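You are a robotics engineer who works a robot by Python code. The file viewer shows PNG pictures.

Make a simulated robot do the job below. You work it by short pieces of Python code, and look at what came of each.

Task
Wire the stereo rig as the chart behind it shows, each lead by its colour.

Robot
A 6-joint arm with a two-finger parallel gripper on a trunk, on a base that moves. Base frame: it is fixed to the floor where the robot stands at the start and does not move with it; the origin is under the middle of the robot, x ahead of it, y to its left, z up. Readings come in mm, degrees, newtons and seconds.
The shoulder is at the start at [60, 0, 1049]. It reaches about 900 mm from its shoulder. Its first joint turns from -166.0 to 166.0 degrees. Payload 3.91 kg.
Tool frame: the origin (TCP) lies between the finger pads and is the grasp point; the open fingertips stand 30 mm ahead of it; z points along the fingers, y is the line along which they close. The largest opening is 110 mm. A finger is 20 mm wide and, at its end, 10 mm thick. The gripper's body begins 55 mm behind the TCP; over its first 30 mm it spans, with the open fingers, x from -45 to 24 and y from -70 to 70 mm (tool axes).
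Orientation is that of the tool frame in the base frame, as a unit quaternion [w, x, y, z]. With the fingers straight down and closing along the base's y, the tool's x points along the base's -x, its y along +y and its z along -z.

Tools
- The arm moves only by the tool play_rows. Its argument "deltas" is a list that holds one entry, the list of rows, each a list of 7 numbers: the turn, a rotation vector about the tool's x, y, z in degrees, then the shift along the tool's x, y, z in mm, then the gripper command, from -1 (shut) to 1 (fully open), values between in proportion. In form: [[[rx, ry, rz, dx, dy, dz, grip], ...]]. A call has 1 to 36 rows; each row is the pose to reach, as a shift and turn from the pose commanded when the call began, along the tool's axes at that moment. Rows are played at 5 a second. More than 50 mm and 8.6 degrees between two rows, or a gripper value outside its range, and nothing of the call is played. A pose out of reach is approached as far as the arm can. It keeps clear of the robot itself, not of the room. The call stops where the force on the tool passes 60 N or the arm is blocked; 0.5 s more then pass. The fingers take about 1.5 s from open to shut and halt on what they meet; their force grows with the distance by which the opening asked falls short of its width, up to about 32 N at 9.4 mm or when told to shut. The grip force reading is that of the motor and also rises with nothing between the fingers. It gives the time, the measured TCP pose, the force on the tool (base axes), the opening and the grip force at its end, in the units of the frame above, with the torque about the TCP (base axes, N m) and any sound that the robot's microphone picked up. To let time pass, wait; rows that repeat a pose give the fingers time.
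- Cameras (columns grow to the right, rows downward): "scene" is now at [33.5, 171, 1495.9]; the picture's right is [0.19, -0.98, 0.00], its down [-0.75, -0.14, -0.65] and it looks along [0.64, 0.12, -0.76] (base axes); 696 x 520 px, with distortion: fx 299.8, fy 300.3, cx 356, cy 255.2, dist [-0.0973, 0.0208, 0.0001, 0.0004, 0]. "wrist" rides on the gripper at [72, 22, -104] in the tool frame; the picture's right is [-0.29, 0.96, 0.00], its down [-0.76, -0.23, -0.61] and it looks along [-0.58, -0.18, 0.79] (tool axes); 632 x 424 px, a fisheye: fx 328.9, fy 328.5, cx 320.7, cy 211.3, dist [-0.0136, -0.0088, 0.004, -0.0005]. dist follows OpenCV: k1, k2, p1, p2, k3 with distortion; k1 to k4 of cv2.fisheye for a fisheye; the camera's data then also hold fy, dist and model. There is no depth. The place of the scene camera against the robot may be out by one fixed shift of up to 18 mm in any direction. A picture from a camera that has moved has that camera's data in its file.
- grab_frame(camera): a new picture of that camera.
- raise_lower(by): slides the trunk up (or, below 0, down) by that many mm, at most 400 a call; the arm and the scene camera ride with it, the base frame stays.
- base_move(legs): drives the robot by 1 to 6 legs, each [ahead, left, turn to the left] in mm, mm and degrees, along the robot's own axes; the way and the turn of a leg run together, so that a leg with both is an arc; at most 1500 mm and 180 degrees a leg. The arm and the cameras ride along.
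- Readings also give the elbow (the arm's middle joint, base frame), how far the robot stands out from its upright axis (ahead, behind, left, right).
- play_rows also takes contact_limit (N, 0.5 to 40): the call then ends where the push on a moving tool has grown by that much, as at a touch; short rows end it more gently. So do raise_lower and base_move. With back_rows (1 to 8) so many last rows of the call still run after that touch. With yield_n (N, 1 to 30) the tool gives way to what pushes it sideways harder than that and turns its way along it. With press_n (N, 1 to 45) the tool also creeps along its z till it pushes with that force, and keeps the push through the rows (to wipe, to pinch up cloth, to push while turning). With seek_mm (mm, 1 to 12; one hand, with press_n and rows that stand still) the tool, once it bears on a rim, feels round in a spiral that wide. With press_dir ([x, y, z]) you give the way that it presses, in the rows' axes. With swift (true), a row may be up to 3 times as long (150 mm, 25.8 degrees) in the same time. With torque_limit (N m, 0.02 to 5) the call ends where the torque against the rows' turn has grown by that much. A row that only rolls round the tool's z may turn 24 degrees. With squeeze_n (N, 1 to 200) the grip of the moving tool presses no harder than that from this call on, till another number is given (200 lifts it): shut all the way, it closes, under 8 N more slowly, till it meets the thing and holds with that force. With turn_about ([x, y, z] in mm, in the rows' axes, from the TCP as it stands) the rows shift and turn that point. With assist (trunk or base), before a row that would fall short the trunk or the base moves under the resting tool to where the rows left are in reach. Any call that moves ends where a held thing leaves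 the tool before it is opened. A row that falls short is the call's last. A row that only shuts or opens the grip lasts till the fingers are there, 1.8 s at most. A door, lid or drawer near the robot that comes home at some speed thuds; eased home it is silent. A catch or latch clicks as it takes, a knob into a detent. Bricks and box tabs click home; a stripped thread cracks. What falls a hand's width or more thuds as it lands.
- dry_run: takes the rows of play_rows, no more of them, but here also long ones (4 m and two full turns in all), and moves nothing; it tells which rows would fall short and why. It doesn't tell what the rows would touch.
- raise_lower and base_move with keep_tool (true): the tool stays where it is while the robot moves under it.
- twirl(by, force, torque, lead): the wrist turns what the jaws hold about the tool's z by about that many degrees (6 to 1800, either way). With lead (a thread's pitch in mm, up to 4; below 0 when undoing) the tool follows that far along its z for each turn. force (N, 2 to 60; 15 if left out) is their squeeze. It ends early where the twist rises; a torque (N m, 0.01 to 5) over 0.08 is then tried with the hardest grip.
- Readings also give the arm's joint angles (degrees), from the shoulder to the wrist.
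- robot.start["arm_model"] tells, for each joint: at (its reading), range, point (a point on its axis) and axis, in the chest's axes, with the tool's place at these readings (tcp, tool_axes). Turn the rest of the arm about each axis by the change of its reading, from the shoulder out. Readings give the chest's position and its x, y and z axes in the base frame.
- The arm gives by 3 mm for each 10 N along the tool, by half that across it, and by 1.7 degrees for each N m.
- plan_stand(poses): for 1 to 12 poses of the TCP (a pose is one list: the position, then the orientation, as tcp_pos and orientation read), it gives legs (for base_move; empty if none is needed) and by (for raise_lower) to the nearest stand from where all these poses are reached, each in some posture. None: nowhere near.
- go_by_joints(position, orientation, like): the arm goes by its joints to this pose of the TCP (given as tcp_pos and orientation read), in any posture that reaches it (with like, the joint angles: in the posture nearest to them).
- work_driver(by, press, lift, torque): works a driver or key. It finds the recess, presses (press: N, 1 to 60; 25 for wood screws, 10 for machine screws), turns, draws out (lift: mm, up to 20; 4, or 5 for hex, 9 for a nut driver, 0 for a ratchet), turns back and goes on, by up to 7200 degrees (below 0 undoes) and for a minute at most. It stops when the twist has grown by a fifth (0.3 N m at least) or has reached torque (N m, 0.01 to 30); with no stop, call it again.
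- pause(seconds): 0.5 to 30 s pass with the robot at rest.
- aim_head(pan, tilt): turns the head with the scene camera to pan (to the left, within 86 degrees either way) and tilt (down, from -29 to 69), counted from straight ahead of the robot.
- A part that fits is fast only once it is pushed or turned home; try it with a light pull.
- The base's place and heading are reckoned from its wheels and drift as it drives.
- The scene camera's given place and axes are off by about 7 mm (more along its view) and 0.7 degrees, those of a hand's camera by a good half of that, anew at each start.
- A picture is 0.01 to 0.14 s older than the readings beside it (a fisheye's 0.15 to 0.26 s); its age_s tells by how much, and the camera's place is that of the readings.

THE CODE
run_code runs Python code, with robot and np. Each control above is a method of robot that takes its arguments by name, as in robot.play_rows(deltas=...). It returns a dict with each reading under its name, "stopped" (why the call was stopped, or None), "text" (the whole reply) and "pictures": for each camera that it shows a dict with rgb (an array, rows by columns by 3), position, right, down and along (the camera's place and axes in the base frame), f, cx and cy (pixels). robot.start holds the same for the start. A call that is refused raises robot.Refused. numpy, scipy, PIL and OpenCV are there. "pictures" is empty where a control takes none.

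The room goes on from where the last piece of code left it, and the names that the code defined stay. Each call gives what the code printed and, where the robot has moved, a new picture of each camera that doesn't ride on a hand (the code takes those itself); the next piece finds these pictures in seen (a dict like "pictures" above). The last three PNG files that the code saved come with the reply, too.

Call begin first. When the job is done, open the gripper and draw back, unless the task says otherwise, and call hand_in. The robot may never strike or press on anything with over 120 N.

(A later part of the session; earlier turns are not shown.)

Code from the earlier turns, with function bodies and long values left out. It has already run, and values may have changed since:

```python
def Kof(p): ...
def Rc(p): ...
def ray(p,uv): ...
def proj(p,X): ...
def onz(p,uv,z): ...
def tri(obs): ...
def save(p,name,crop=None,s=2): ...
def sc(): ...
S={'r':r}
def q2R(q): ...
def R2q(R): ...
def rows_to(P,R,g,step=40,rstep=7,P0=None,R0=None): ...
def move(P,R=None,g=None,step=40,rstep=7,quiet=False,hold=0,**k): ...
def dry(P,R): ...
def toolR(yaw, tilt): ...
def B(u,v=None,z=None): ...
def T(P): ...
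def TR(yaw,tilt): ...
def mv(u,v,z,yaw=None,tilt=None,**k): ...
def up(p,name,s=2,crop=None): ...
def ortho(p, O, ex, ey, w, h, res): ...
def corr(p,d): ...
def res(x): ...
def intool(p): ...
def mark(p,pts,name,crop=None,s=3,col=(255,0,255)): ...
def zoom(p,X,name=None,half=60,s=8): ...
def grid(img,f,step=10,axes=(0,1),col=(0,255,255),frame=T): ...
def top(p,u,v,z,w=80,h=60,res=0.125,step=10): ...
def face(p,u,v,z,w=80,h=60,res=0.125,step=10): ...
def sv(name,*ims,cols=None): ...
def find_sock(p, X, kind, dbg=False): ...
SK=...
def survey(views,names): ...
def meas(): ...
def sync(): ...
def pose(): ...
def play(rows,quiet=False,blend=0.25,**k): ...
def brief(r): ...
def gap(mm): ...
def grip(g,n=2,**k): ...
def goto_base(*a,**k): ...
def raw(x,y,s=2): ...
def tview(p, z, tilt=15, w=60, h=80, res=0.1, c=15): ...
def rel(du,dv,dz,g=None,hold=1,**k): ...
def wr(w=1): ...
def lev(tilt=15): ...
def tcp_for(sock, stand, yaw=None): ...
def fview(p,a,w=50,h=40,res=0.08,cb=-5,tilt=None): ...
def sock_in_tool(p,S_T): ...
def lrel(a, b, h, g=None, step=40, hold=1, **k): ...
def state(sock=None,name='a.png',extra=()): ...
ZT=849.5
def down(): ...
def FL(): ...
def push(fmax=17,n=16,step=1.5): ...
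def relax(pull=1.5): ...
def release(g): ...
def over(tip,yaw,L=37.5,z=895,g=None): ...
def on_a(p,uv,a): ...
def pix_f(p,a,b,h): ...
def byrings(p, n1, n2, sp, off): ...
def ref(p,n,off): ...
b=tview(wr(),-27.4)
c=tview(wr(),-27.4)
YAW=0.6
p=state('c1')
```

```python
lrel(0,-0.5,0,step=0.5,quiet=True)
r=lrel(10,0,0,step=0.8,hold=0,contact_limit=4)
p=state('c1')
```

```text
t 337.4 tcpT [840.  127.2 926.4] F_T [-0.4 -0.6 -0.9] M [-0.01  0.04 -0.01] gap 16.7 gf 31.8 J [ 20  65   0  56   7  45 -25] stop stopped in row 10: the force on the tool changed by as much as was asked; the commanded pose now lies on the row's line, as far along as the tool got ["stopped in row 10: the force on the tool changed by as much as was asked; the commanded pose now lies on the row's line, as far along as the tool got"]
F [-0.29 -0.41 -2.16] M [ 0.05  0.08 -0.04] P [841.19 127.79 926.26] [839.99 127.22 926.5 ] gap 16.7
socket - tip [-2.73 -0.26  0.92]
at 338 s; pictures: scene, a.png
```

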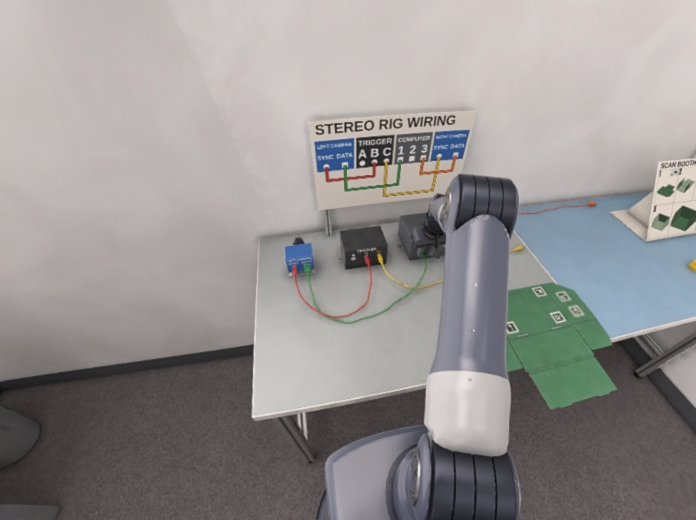

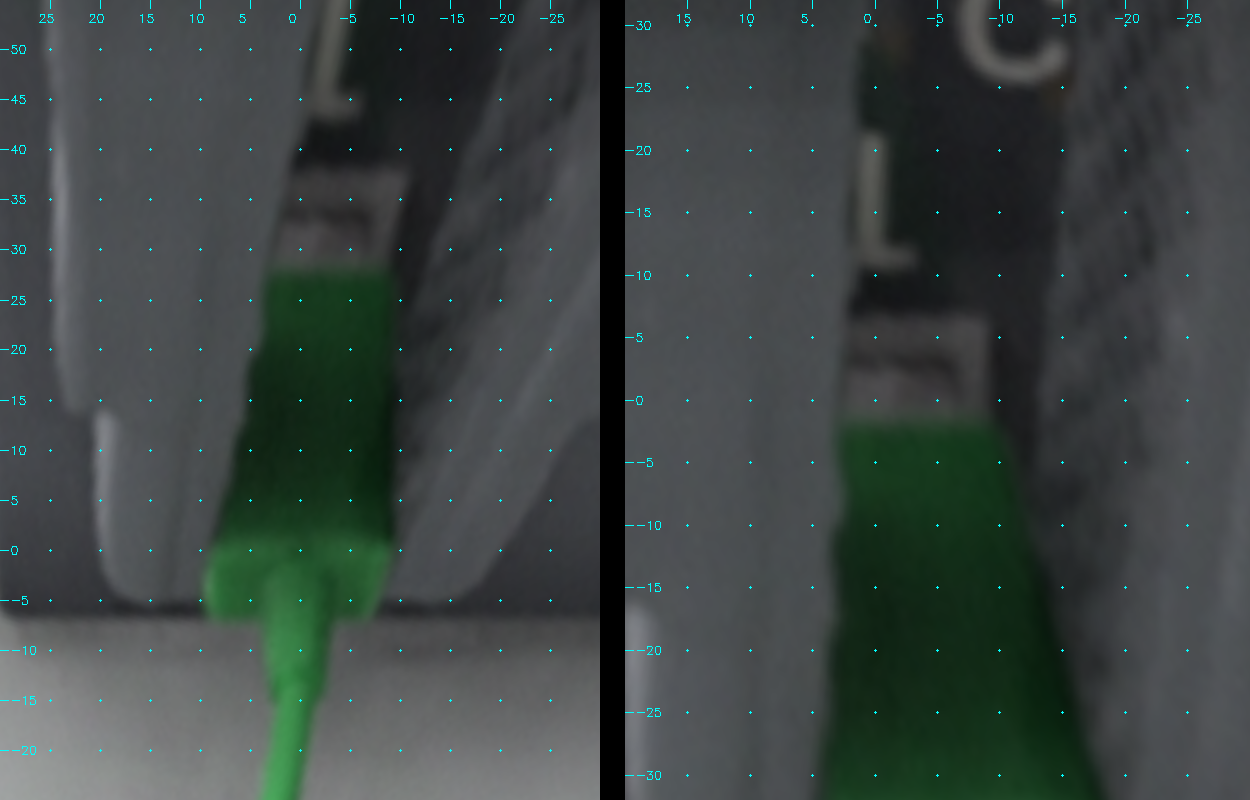

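```python
ok=push()
p=state('c1'); print(ok)
```

```text
[840.3 127.3 926.6] [-4.7 -0.9 -0.6] [-0.05  0.15 -0.02] 16.7 []
[840.5 128.2 927. ] [-6.3 -0.8 -0.3] [-0.02  0.18 -0.02] 16.7 []
[842.4 127.3 927.7] [-8.4  0.4 -0.4] [-0.01  0.26  0.04] 16.7 []
[842.8 127.6 927.8] [-10.1  -1.9  -0.3] [-0.05  0.3  -0.06] 16.7 []
[845.4 127.1 926.7] [-9.  -0.8 -0.6] [-0.01  0.25  0.  ] 16.7 []
[845.6 126.3 927.2] [-8.8  0.8  0. ] [0.01 0.27 0.03] 16.7 ['heard: snap']
[846.2 126.5 927.2] [-10.9  -2.3   0.2] [-0.09  0.26 -0.04] 16.7 []
[847.2 126.9 927.3] [-14.9  -1.    0.9] [-0.06  0.29 -0.02] 16.7 []
[847.3 126.9 927.4] [-17.1   0.    0.8] [-0.01  0.37 -0.03] 16.7 []
F [-17.54   0.18   0.88] M [-0.01  0.37 -0.02] P [848.11 127.68 926.82] [847.29 126.85 927.4 ] gap 16.7
socket - tip [-9.26 -0.12  0.66]
True
at 347 s; pictures: scene, a.png
```

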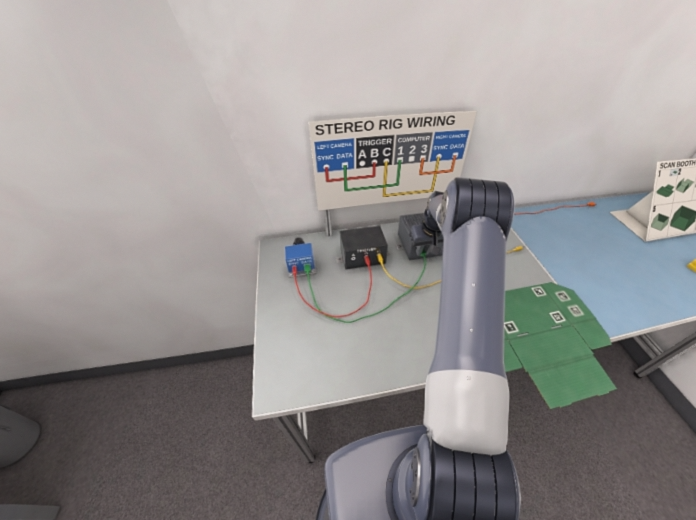

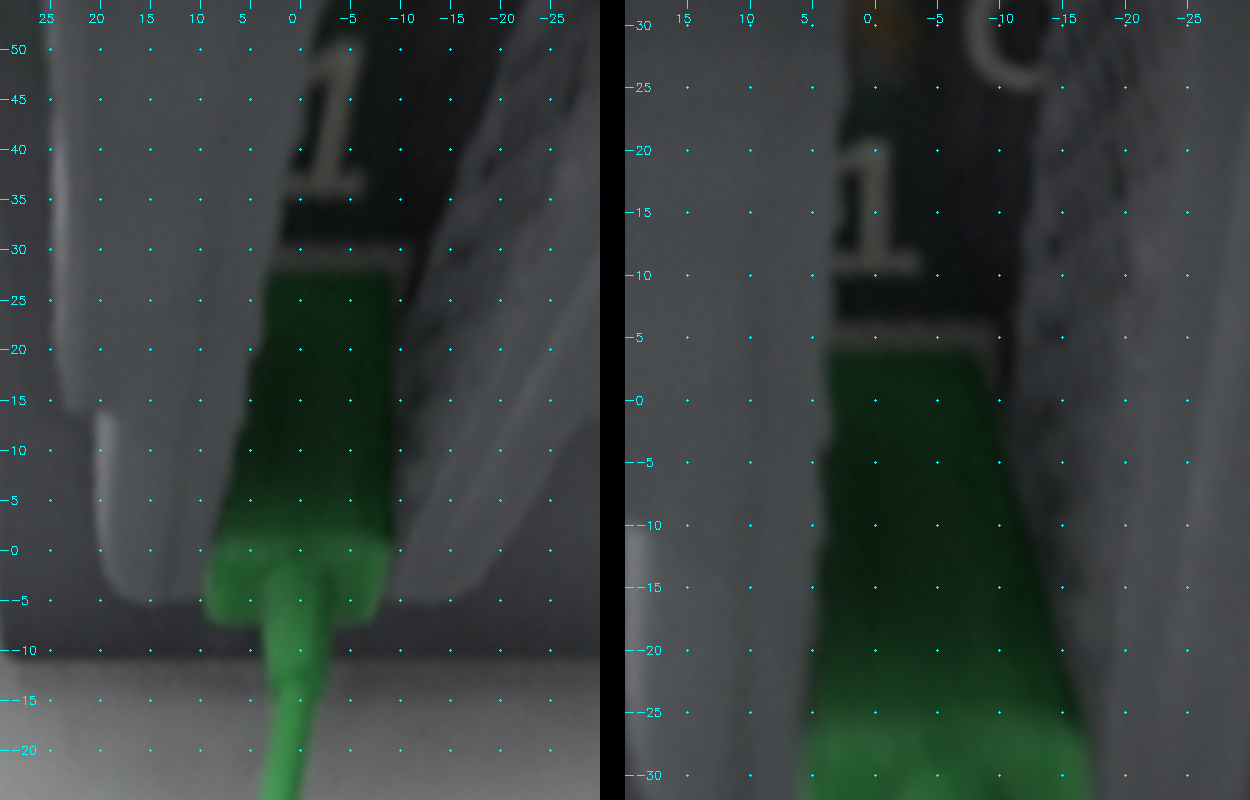

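```python
p=release(28); up(p,'a.png')
mv(680,250,1050,0,15,quiet=True,g=gap(110))
x,y,hd=S['r']['robot x, y, heading']
goto_base(115,330)
goto_base(115,-110)
S['r']=robot.aim_head(pan=-15,tilt=42)
p=sc(); save(p,'b.png')
```

```text
[847.2 126.8 927.3] [-12.    1.2   0.6] []
[847.1 126.8 927.1] [-7.9  0.5  0.4] []
[846.9 126.8 927. ] [-3.1  2.1 -1.3] []
[846.9 126.8 927. ] [-2.9  2.1 -1.2] []
[846.8 126.8 927. ] [-1.2  2.2 -1.1] []
[846.8 126.9 926.9] [ 2.9  0.7 -1.5] []
t 351.5 tcpT [845.1 127.6 927. ] F_T [ 1.1  0.  -0.6] M [0.02 0.   0.  ] gap 27.7 gf 0.1 J [ 20  66   0  55   7  46 -25] stop None []
t 352.9 tcpT [839.  127.  971.7] F_T [ 1.1 -0.3  0.2] M [-0.01 -0.    0.01] gap 27.7 gf 0.0 J [ 20  60   0  57   7  49 -24] stop None []
t 356.2 tcpT [ 620.6  244.3 1046.3] F_T [-0.1  0.2  0.3] M [-0.02 -0.   -0.01] gap 110.3 gf 0.0 J [ 12  30   0  98   6  37 -16] stop None []
[-29.5, 341.8, 24.6] [114.9  323.26   0.  ] [-29.8, 344.3, 1143.7]
t 358.9 tcpT [ 617.5 -205.7 1047.6] F_T [-0.7  0.4  1.2] M [ 0.01 -0.    0.05] gap 110.3 gf 0.1 J [ 12  30   0  98   6  37 -16] stop None []
[156.6, -61.7, 23.9] [ 116.91 -121.09    0.  ] [152.5, -63.6, 1144.5]
at 360 s; pictures: scene, a.png, b.png
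```

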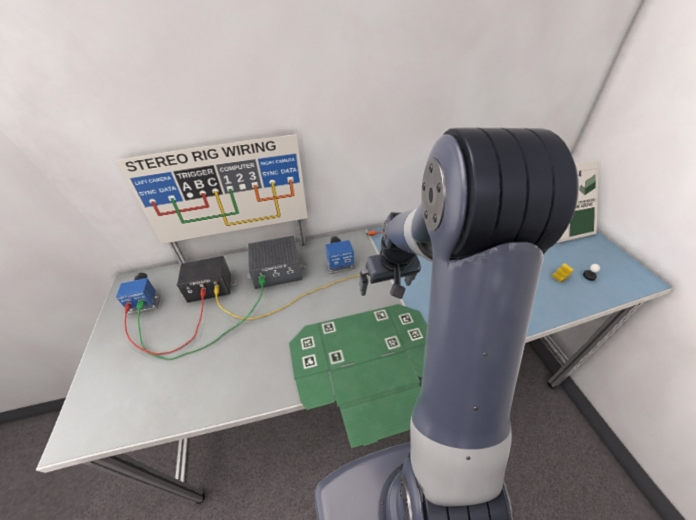

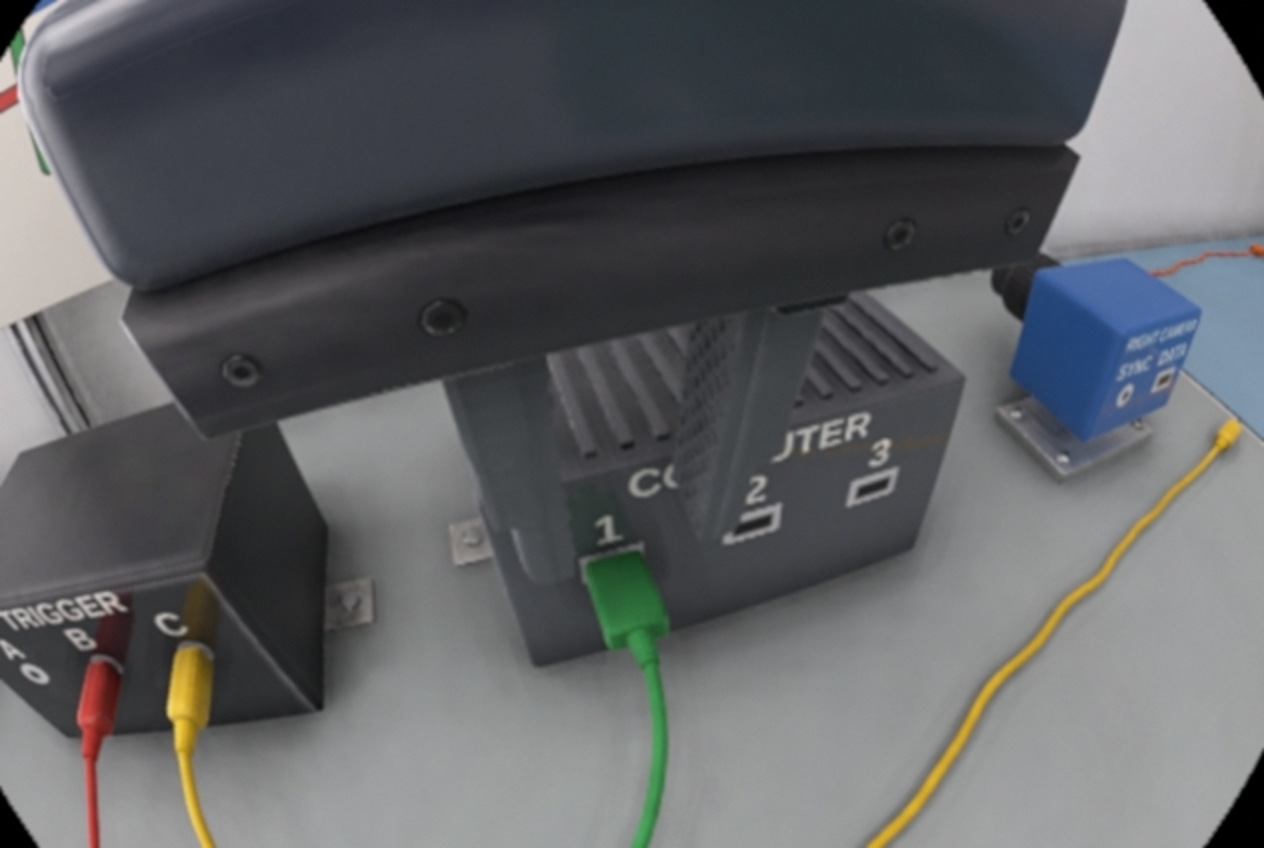

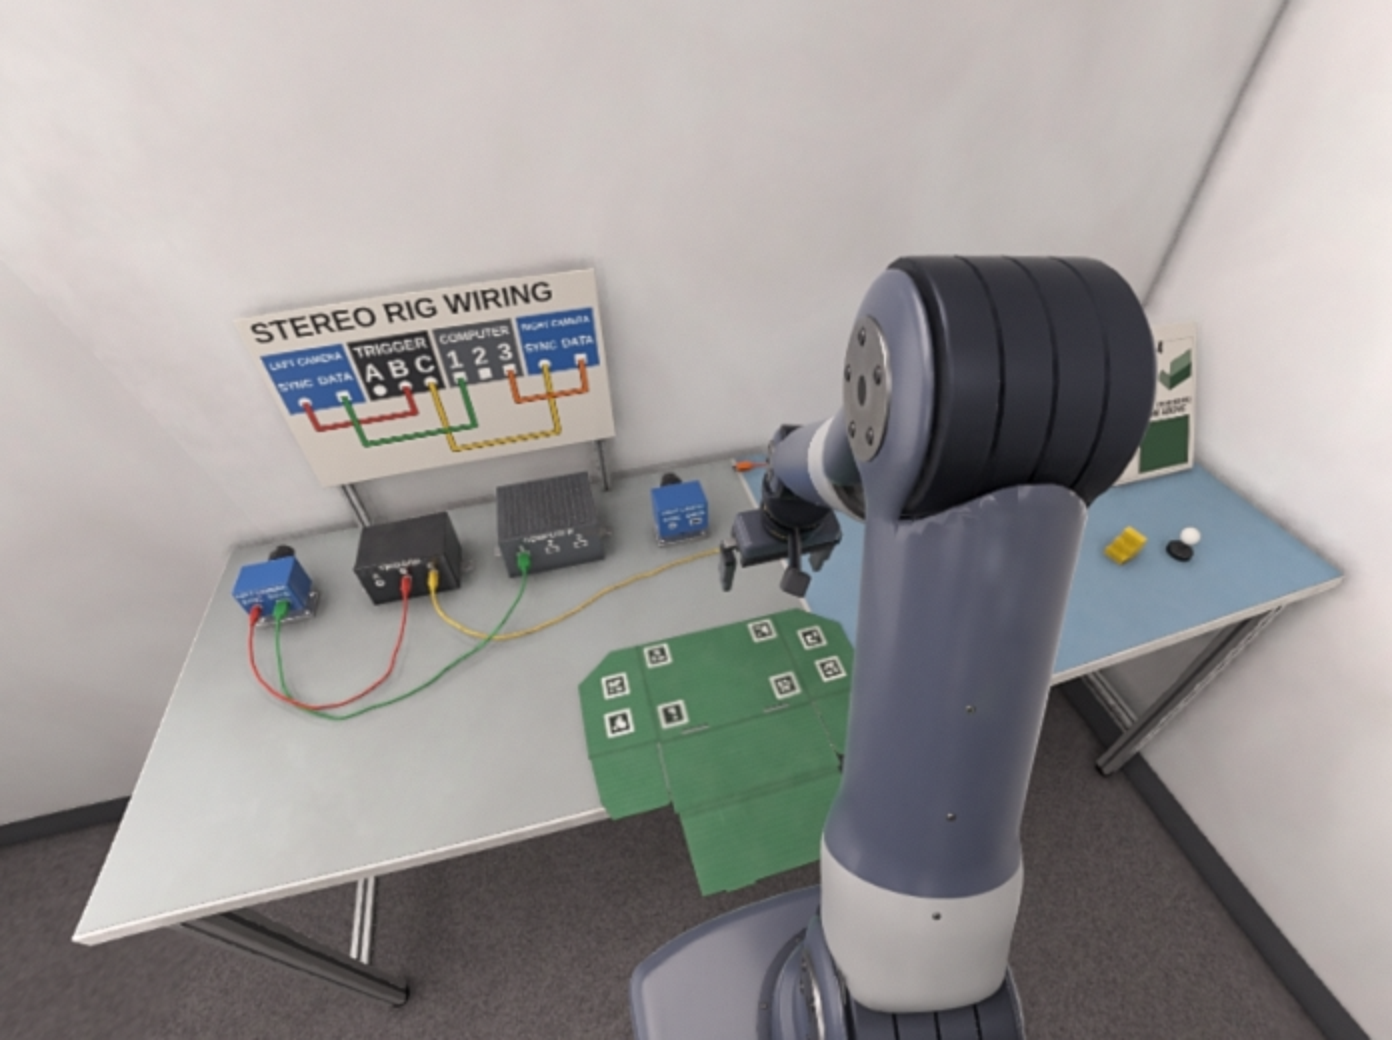

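```python
views=[]
for (u,v,z,y,t) in [(790,-230,965,0,25),(795,-130,960,0,25),(790,-40,960,-10,25),(790,50,965,0,25)]:
    r=mv(u,v,z,y,t,quiet=True,hold=1,step=25); p=wr(); views.append(p); print(T(p['P']),r['joint angles'],r['ft_force'],r['chest position'])
sv('a.png',*[p['rgb'][::-1,::-1] for p in views],cols=2)
sv('b.png',face(views[1],873,-135,900,120,100,0.2),face(views[2],873,-135,900,120,100,0.2),face(views[3],872,60,900,120,100,0.2),top(views[0],840,-230,ZT+5.5,150,120,0.25),cols=2)
```

```text
[ 789.72 -230.31  964.47] [11.2, 56.0, 0.0, 69.8, 10.3, 30.0, -19.4] [0.2, 0.3, 0.0] [154.0, -62.6, 1144.4]
[ 794.75 -127.99  959.15] [0.4, 55.9, 0.0, 71.2, 1.2, 27.8, -1.7] [0.1, 0.1, -0.5] [154.1, -62.3, 1144.4]
[789.07 -37.52 959.6 ] [-11.1, 56.4, 0.0, 70.5, -17.3, 30.4, 33.4] [-0.1, 0.3, 1.0] [153.6, -62.6, 1144.9]
[789.49  49.44 964.02] [-18.3, 57.9, 0.0, 66.0, -13.4, 32.7, 27.3] [0.9, -0.7, -0.1] [153.6, -62.4, 1144.9]
at 369 s; pictures: scene, a.png, b.png
```

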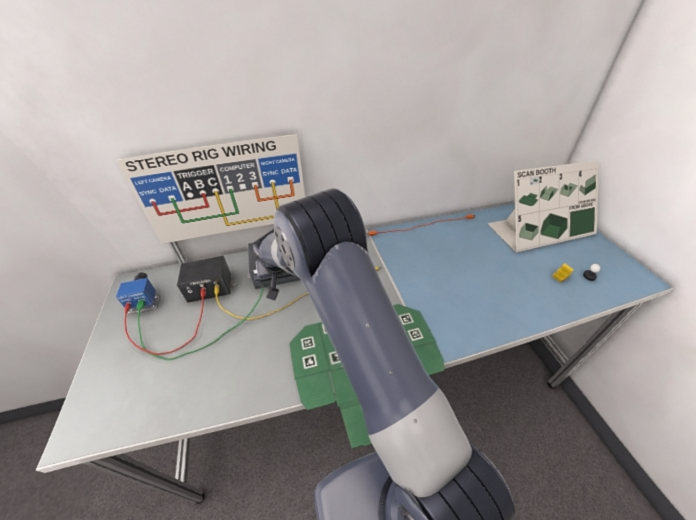

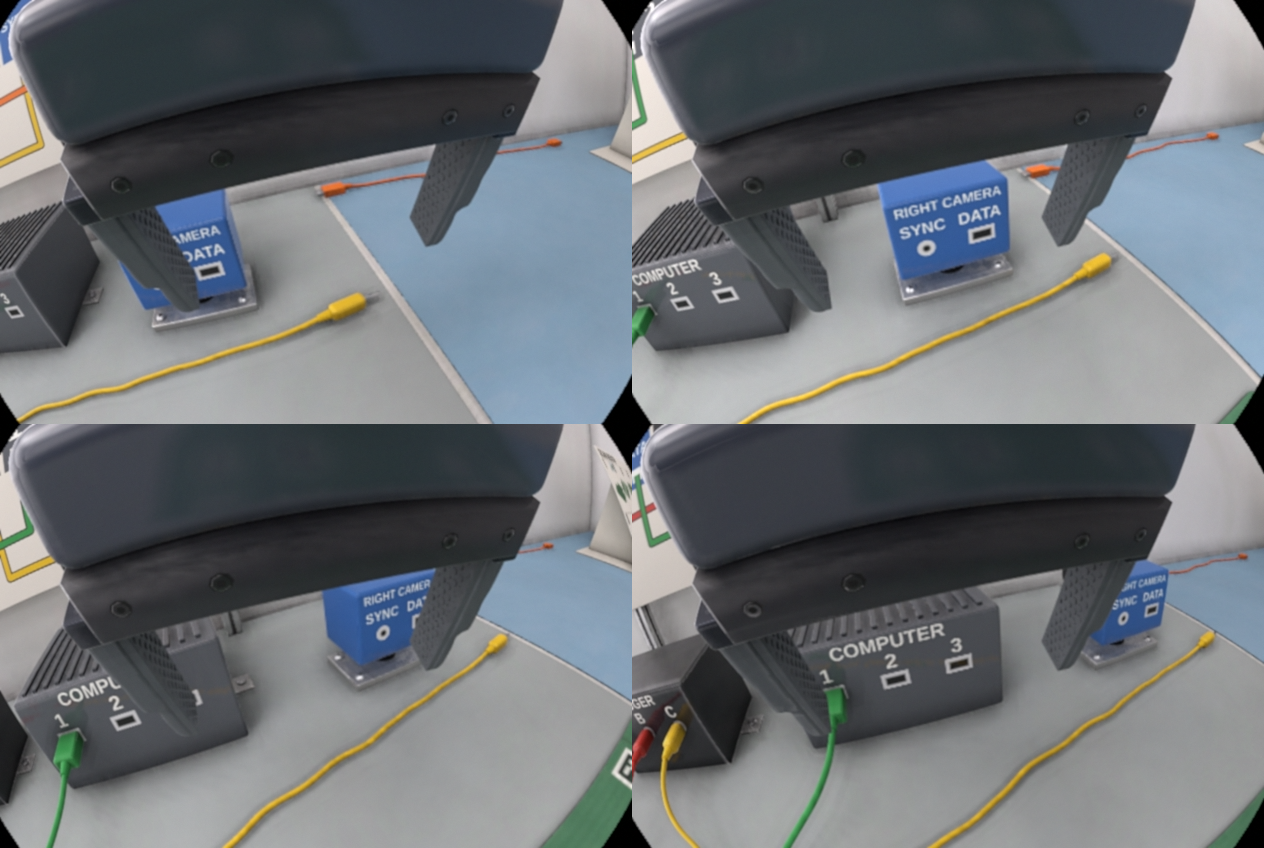

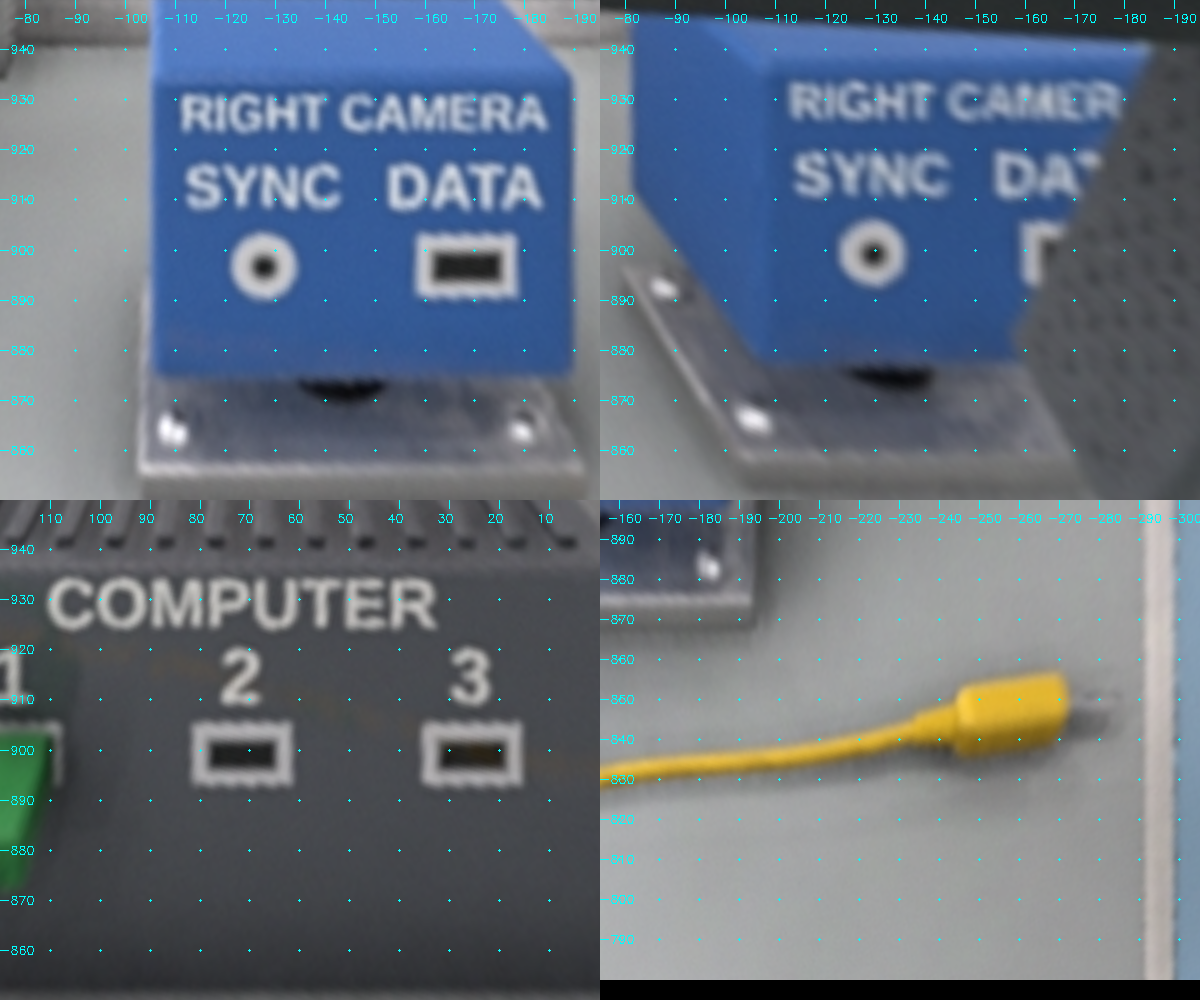

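```python
SK.update(RS=[873,-128,899],RD=[873,-168,899],c2=[872,71,899],c3=[872,25,899])
survey(views,['c2','c3','RS','RD'])
mv(800,-150,1020,-30,15,quiet=True,g=gap(28))
mv(835,-250,975,-83,15,quiet=True)
c,s=np.cos(np.radians(-83)),np.sin(np.radians(-83))
mv(849.5-37.5*c,-285-37.5*s,915,-83,15,step=5,contact_limit=4)
p=wr(); up(p,'b.png'); sv('a.png',top(p,848,-265,ZT+5.5,100,70))
```

```text
c2 [870.23  71.2  900.06] [1, 2, 3] [(0.1, 1.5), (0.3, -1.4), (-0.6, -0.3)]
c3 [870.92  25.89 898.89] [0, 1, 3] [(0.4, 0.2), (-0.4, 0.9), (-0.1, -1.2)]
RS [ 870.58 -127.6   899.75] [1, 2, 3] [(0.2, 1.6), (0.2, -1.5), (-0.4, 0.1)]
RD [ 871.59 -168.19  898.33] [0, 1, 3] [(0.4, 0.2), (-0.4, 0.8), (0.0, -0.7)]
t 376.3 tcpT [ 846.7 -249.7  914.3] F_T [-0.4 -0.2  0.8] M [ 0.03 -0.01 -0.02] gap 27.8 gf 0.1 J [  6  81   0  25 -15  71  81] stop None []
at 377 s; pictures: scene, b.png, a.png
```

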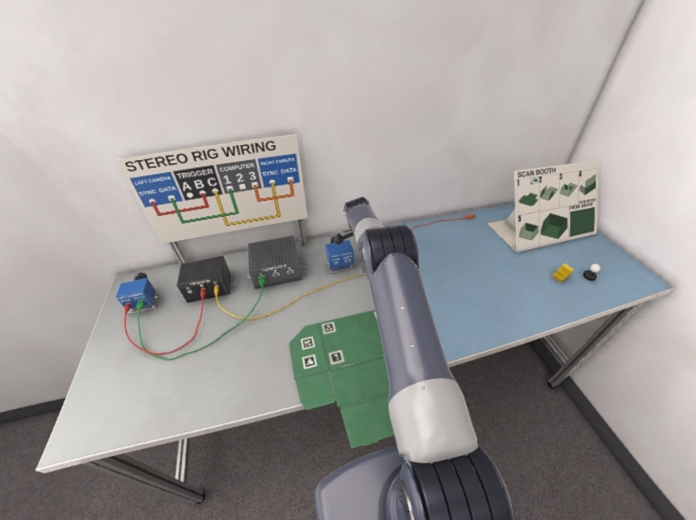

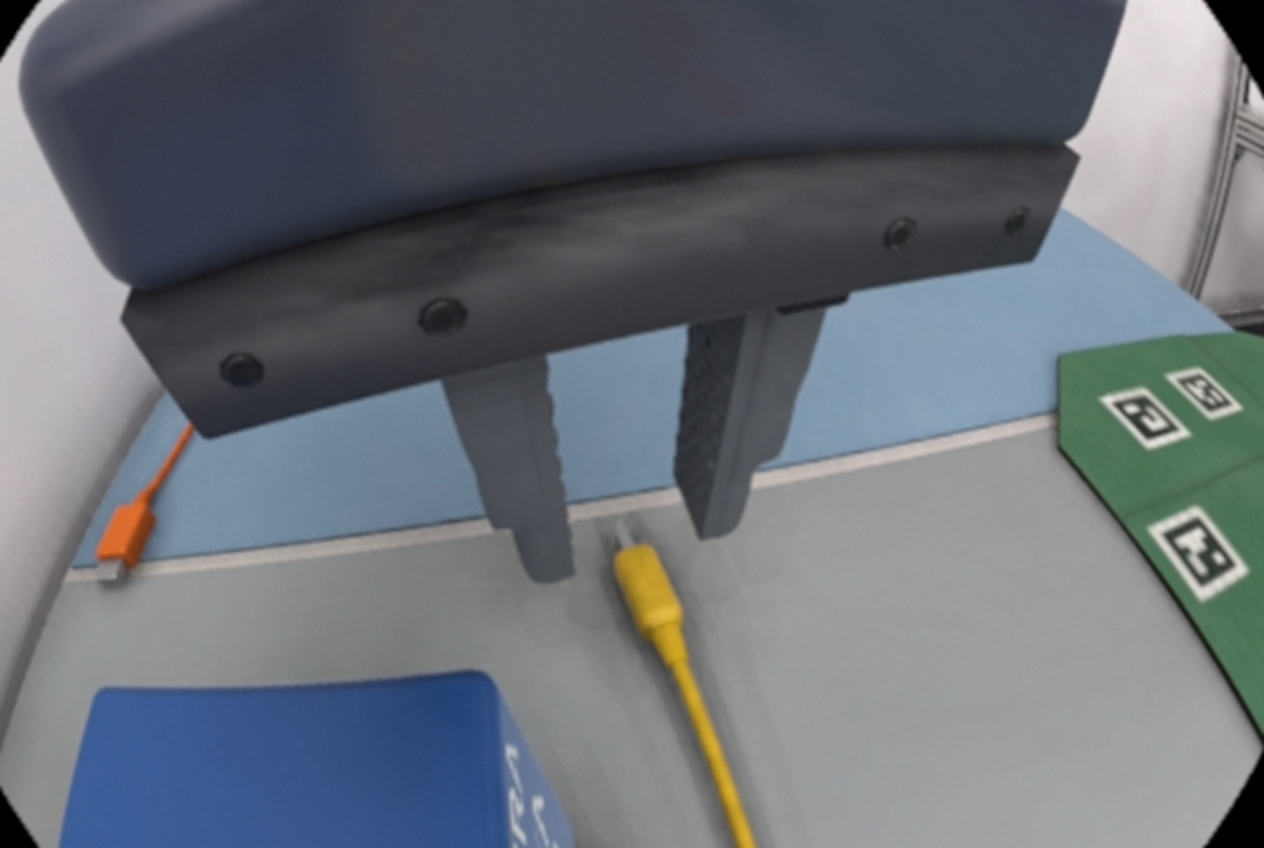

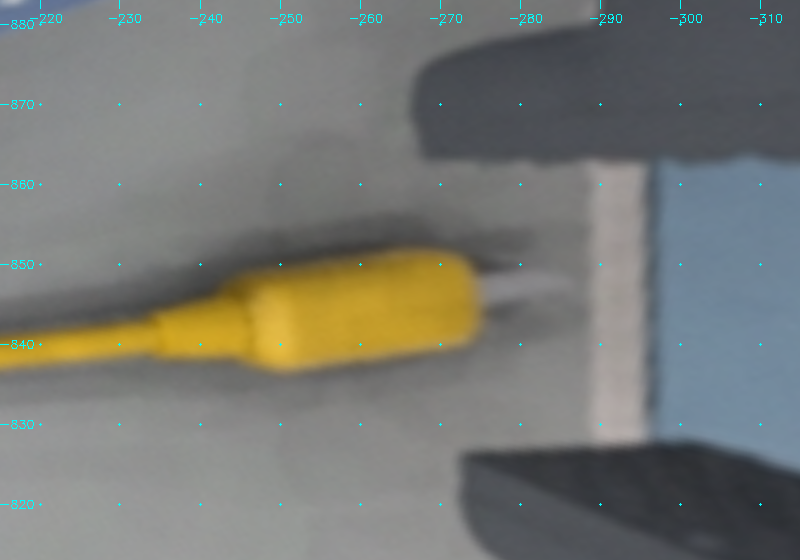

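```python
print(T(S['cP']),T(p['P']))
c,s=np.cos(np.radians(-82.5)),np.sin(np.radians(-82.5))
r=mv(847.7-37.5*c,-286.5-37.5*s,892,-82.5,15,step=3,contact_limit=4)
if not r['stopped']:
    p=down(); sv('a.png',tview(p,-26)); up(p,'b.png'); print(S['r']['chest position'])
```

```text
[ 845.39 -247.99  914.86] [ 846.96 -247.56  915.  ]
t 378.8 tcpT [ 842.4 -252.4  894.1] F_T [0.  0.1 0. ] M [ 0.04 -0.03  0.02] gap 27.8 gf 0.0 J [  6  82   0  26 -16  69  81] stop None []
t 382.0 tcpT [ 842.8 -249.9  881.8] F_T [ 0.2  0.  -0.1] M [ 0.02  0.02 -0.04] gap 27.8 gf 0.1 J [  6  83   0  26 -16  68  82] stop stopped in row 10: the force on the tool changed by as much as was asked; the commanded pose now lies on the row's line, as far along as the tool got ["stopped in row 10: the force on the tool changed by as much as was asked; the commanded pose now lies on the row's line, as far along as the tool got"]
touch [ 844.28 -248.57  881.01] [ 842.85 -249.93  881.9 ] [-0.02 -0.06  0.15]
[152.4, -62.4, 1143.9]
at 382 s; pictures: scene, a.png, b.png
```

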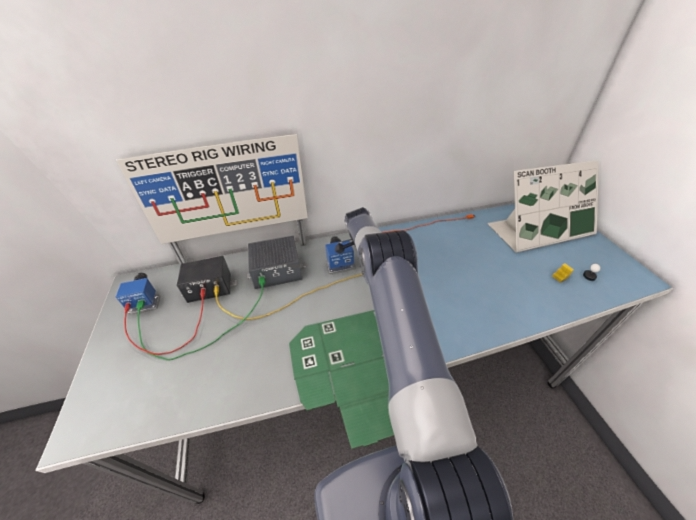

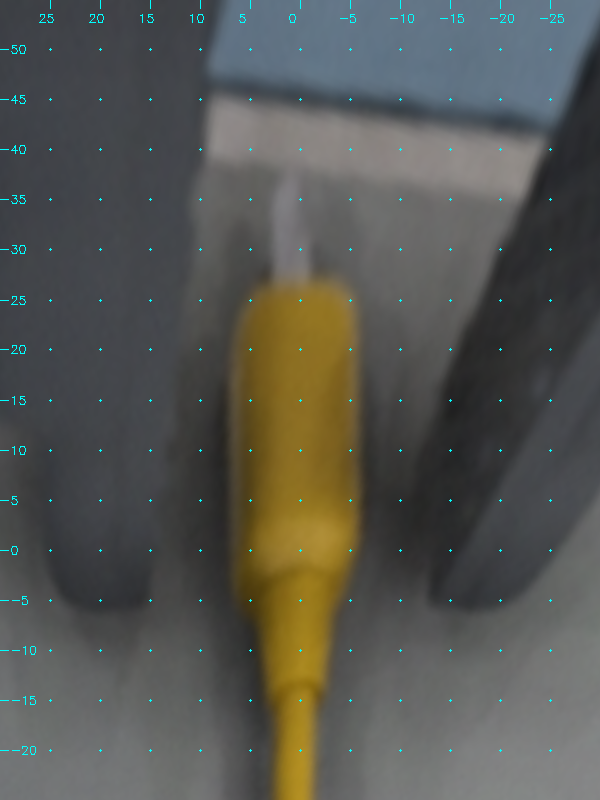

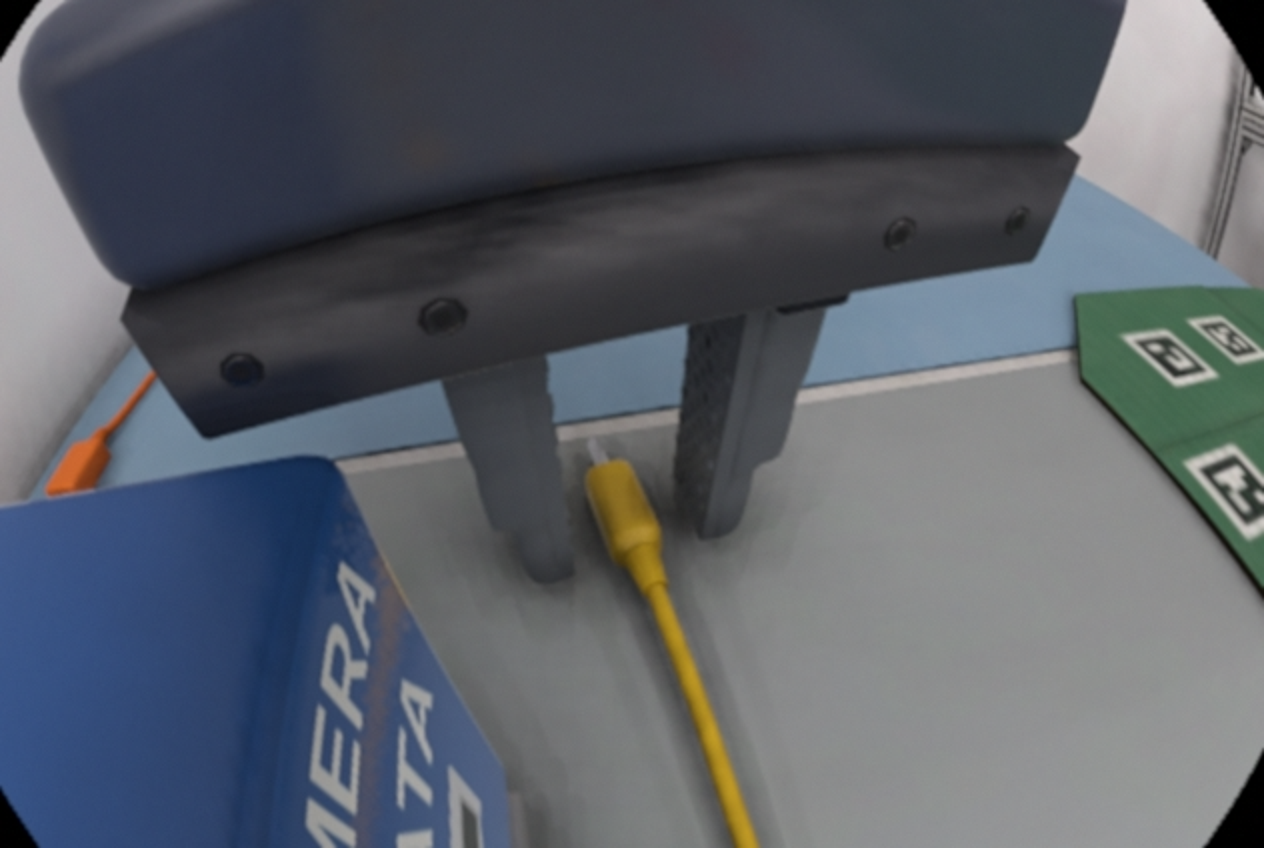

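```python
lrel(0,0.5,0.4,step=0.7,quiet=True)
grip(-1,3)
b=tview(wr(),-26.5)
lrel(0,-8,55,step=10)
c=tview(wr(),-26.5)
sv('b.png',b,c)
TIP=np.array([38.7,0,-26.5]); YAW=0.5
SK.update(RS=np.array([871,-127.8,899.5]),RD=np.array([871.3,-167.8,899.4]),c2=np.array([870.3,71.4,899.8]),c3=np.array([870.6,25.6,899.7]))
mv(790,-215,940,-60,15,step=12,rstep=5,quiet=True)
mv(795,-122,935,YAW,15,step=12,rstep=5,quiet=True)
mv(*tcp_for(SK['RS'],5)+[0,8,0],YAW,15,step=4,hold=1)
p=state('RS'); up(p,'c.png')
```

```text
t 384.3 tcpT [ 844.6 -249.4  882.6] F_T [-0.1  0.  -0.2] M [ 0.03 -0.    0.  ] gap 11.0 gf 32.4 J [  6  83   0  26 -16  68  82] stop None []
t 386.5 tcpT [ 833.3 -250.9  937.1] F_T [-0.3  0.3  0.1] M [0.01 0.02 0.  ] gap 11.0 gf 32.2 J [  6  76   0  31 -16  70  81] stop None []
t 393.8 tcpT [ 828.  -121.4  924.5] F_T [-0.1 -0.9 -0.4] M [-0.01 -0.    0.  ] gap 11.0 gf 31.9 J [-1 67  0 52  0 46  0] stop None []
F [ 0.16 -0.1  -0.37] M [0.01 0.   0.03] P [ 828.98 -119.1   924.81] [ 827.96 -121.27  924.4 ] gap 11.0
socket - tip [ 3.31 -9.02  1.29]
at 394 s; pictures: scene, b.png, a.png, c.png
```

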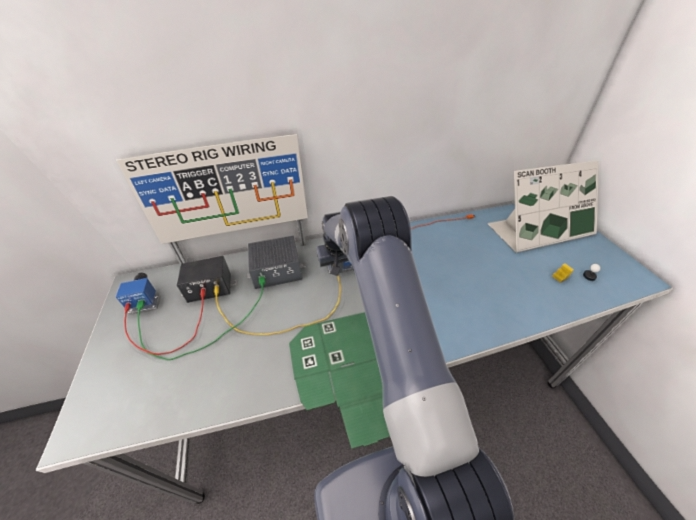

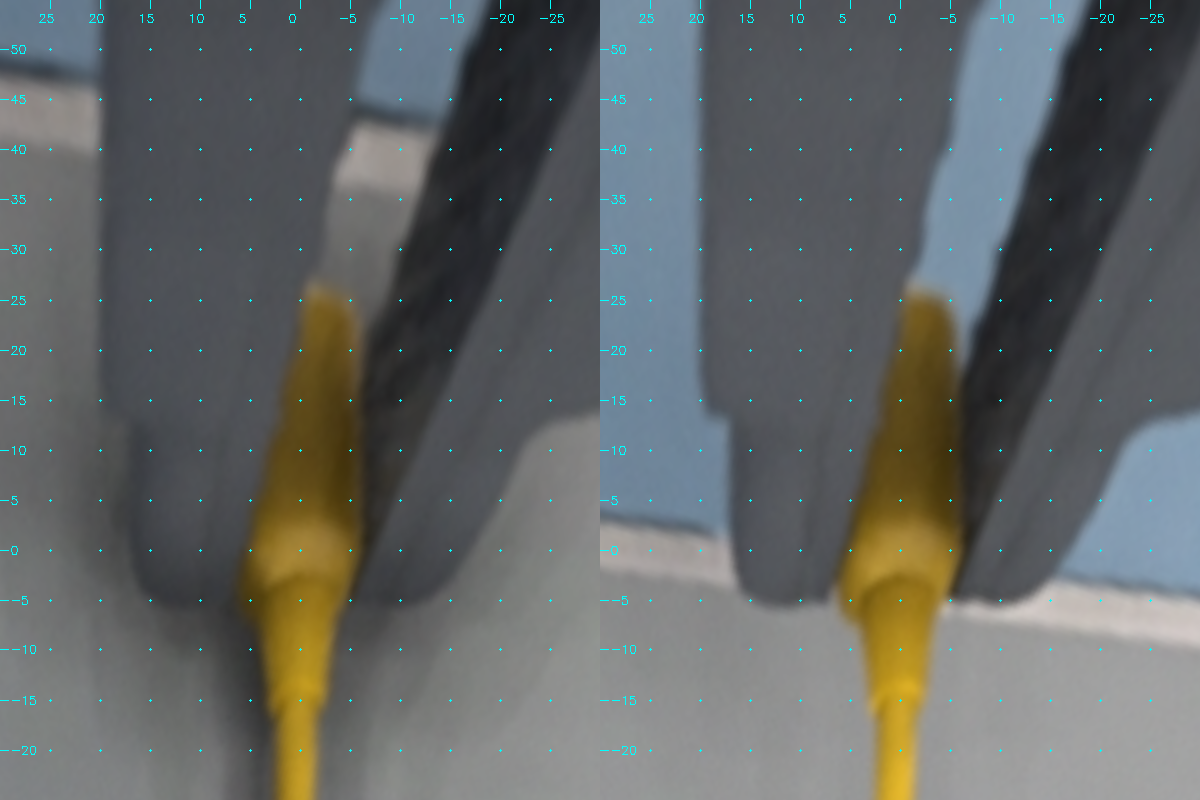

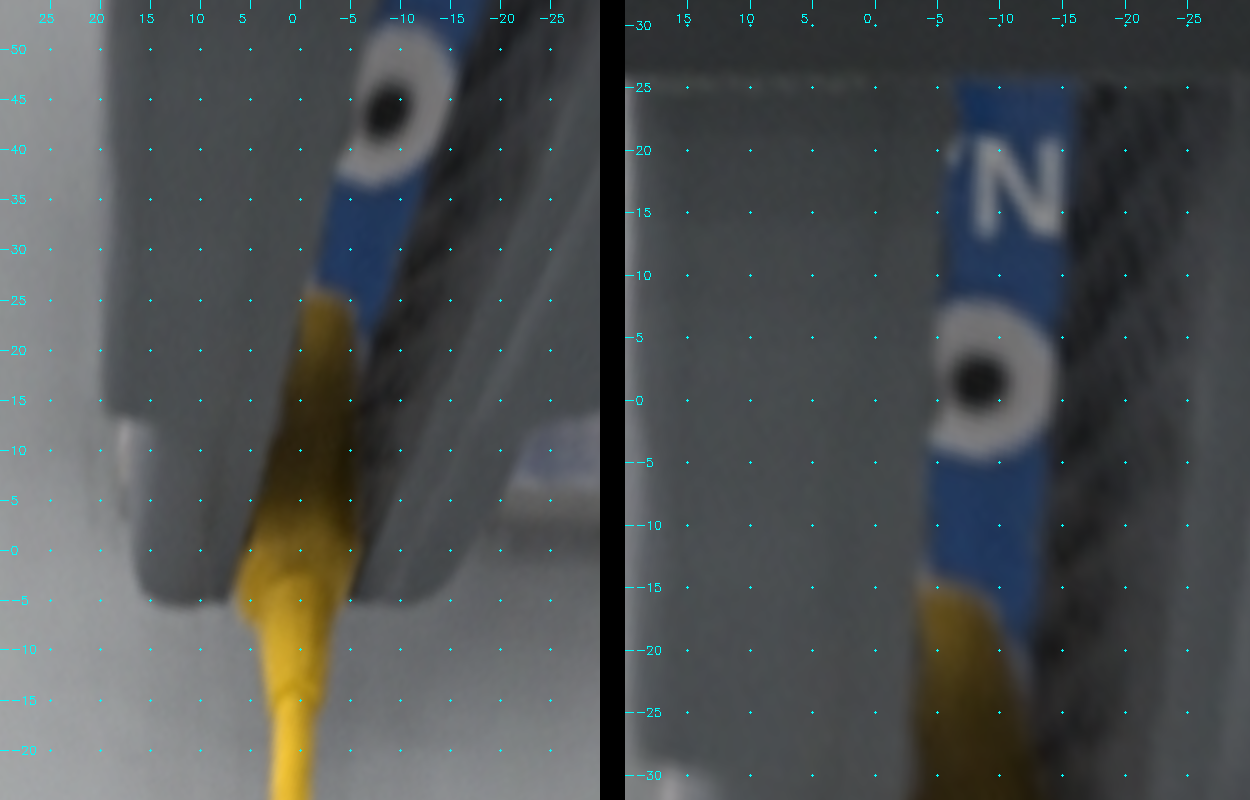

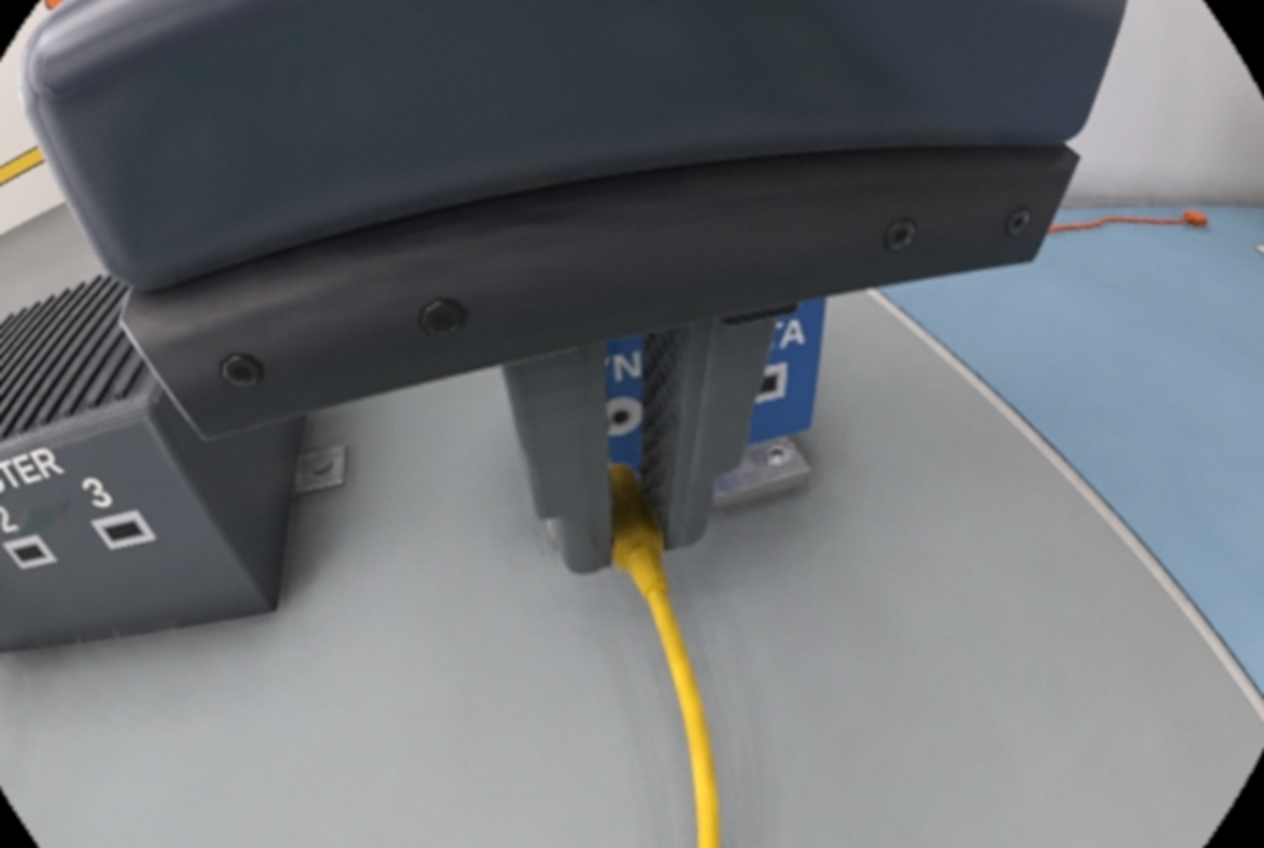

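```python
TIP[0]=37.7
t0=ref(p,'c3',0)
lrel(0,-8.0,0.9,step=0.7)
p=state('RS'); t=ref(p,'c3',0); print(t-t0)
```

```text
ref c3 [  5.41 143.98   2.86]
t 397.0 tcpT [ 827.  -129.4  926.4] F_T [0.2 0.4 0.7] M [-0.   -0.01 -0.03] gap 11.0 gf 31.8 J [ 0 67  0 52  0 46 -1] stop None []
F [0.1  0.26 0.03] M [ 0.   -0.01  0.  ] P [ 827.82 -128.43  927.68] [ 827.  -129.4  926.4] gap 11.0
socket - tip [ 5.62  0.31 -1.48]
ref c3 [  6.75 152.66  -0.09]
[ 1.34  8.68 -2.96]
at 398 s; pictures: scene, a.png
```

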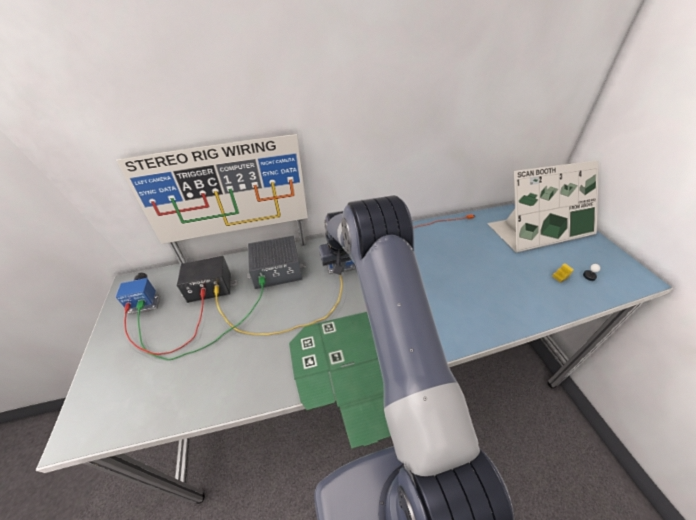

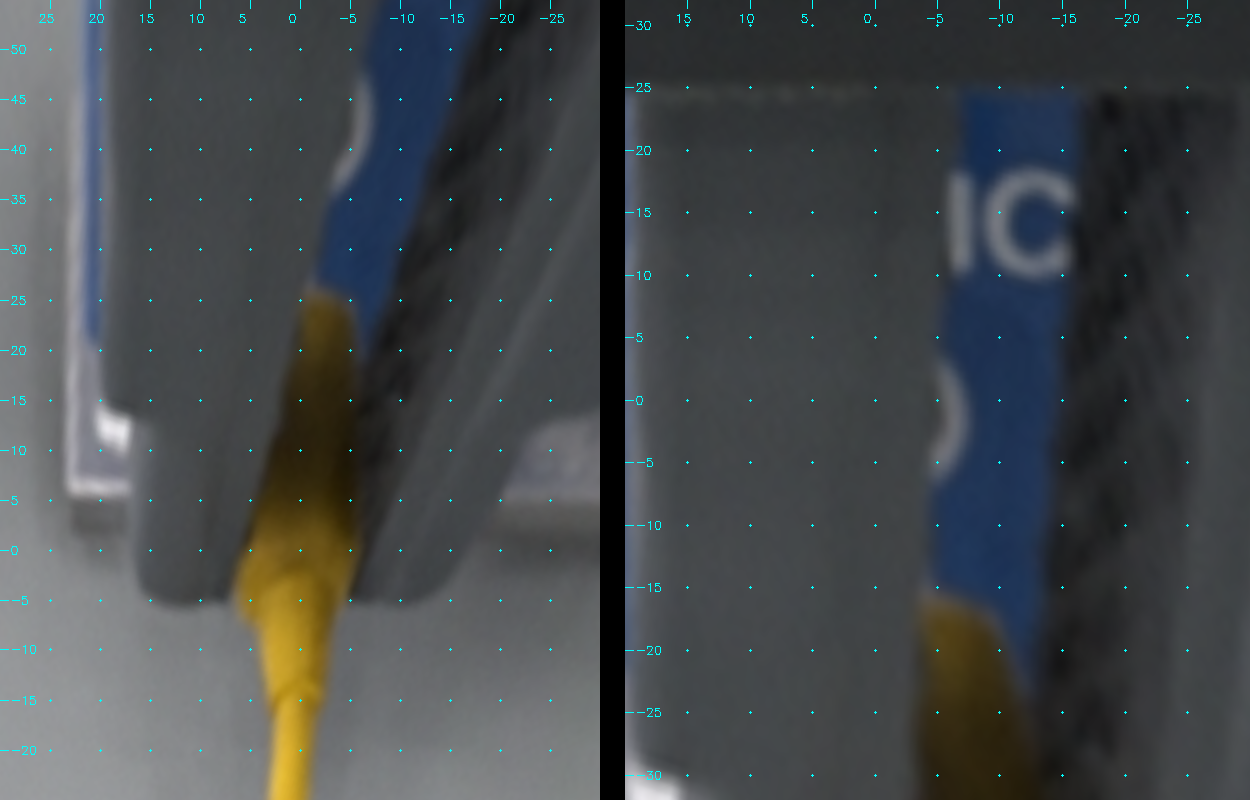

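```python
lrel(2.5,-0.8,-0.5,step=0.5)
p=state('RS')
```

```text
t 399.2 tcpT [ 830.  -129.9  927.9] F_T [-0.3  0.9 -0.7] M [-0.03  0.01 -0.01] gap 11.0 gf 31.7 J [ 0 67  0 52  0 46 -2] stop None []
F [ 0.46  0.13 -0.65] M [-0.   -0.01  0.  ] P [ 829.83 -129.4   926.69] [ 829.97 -129.88  927.9 ] gap 11.0
socket - tip [ 3.64  1.3  -0.45]
at 400 s; pictures: scene, a.png
```

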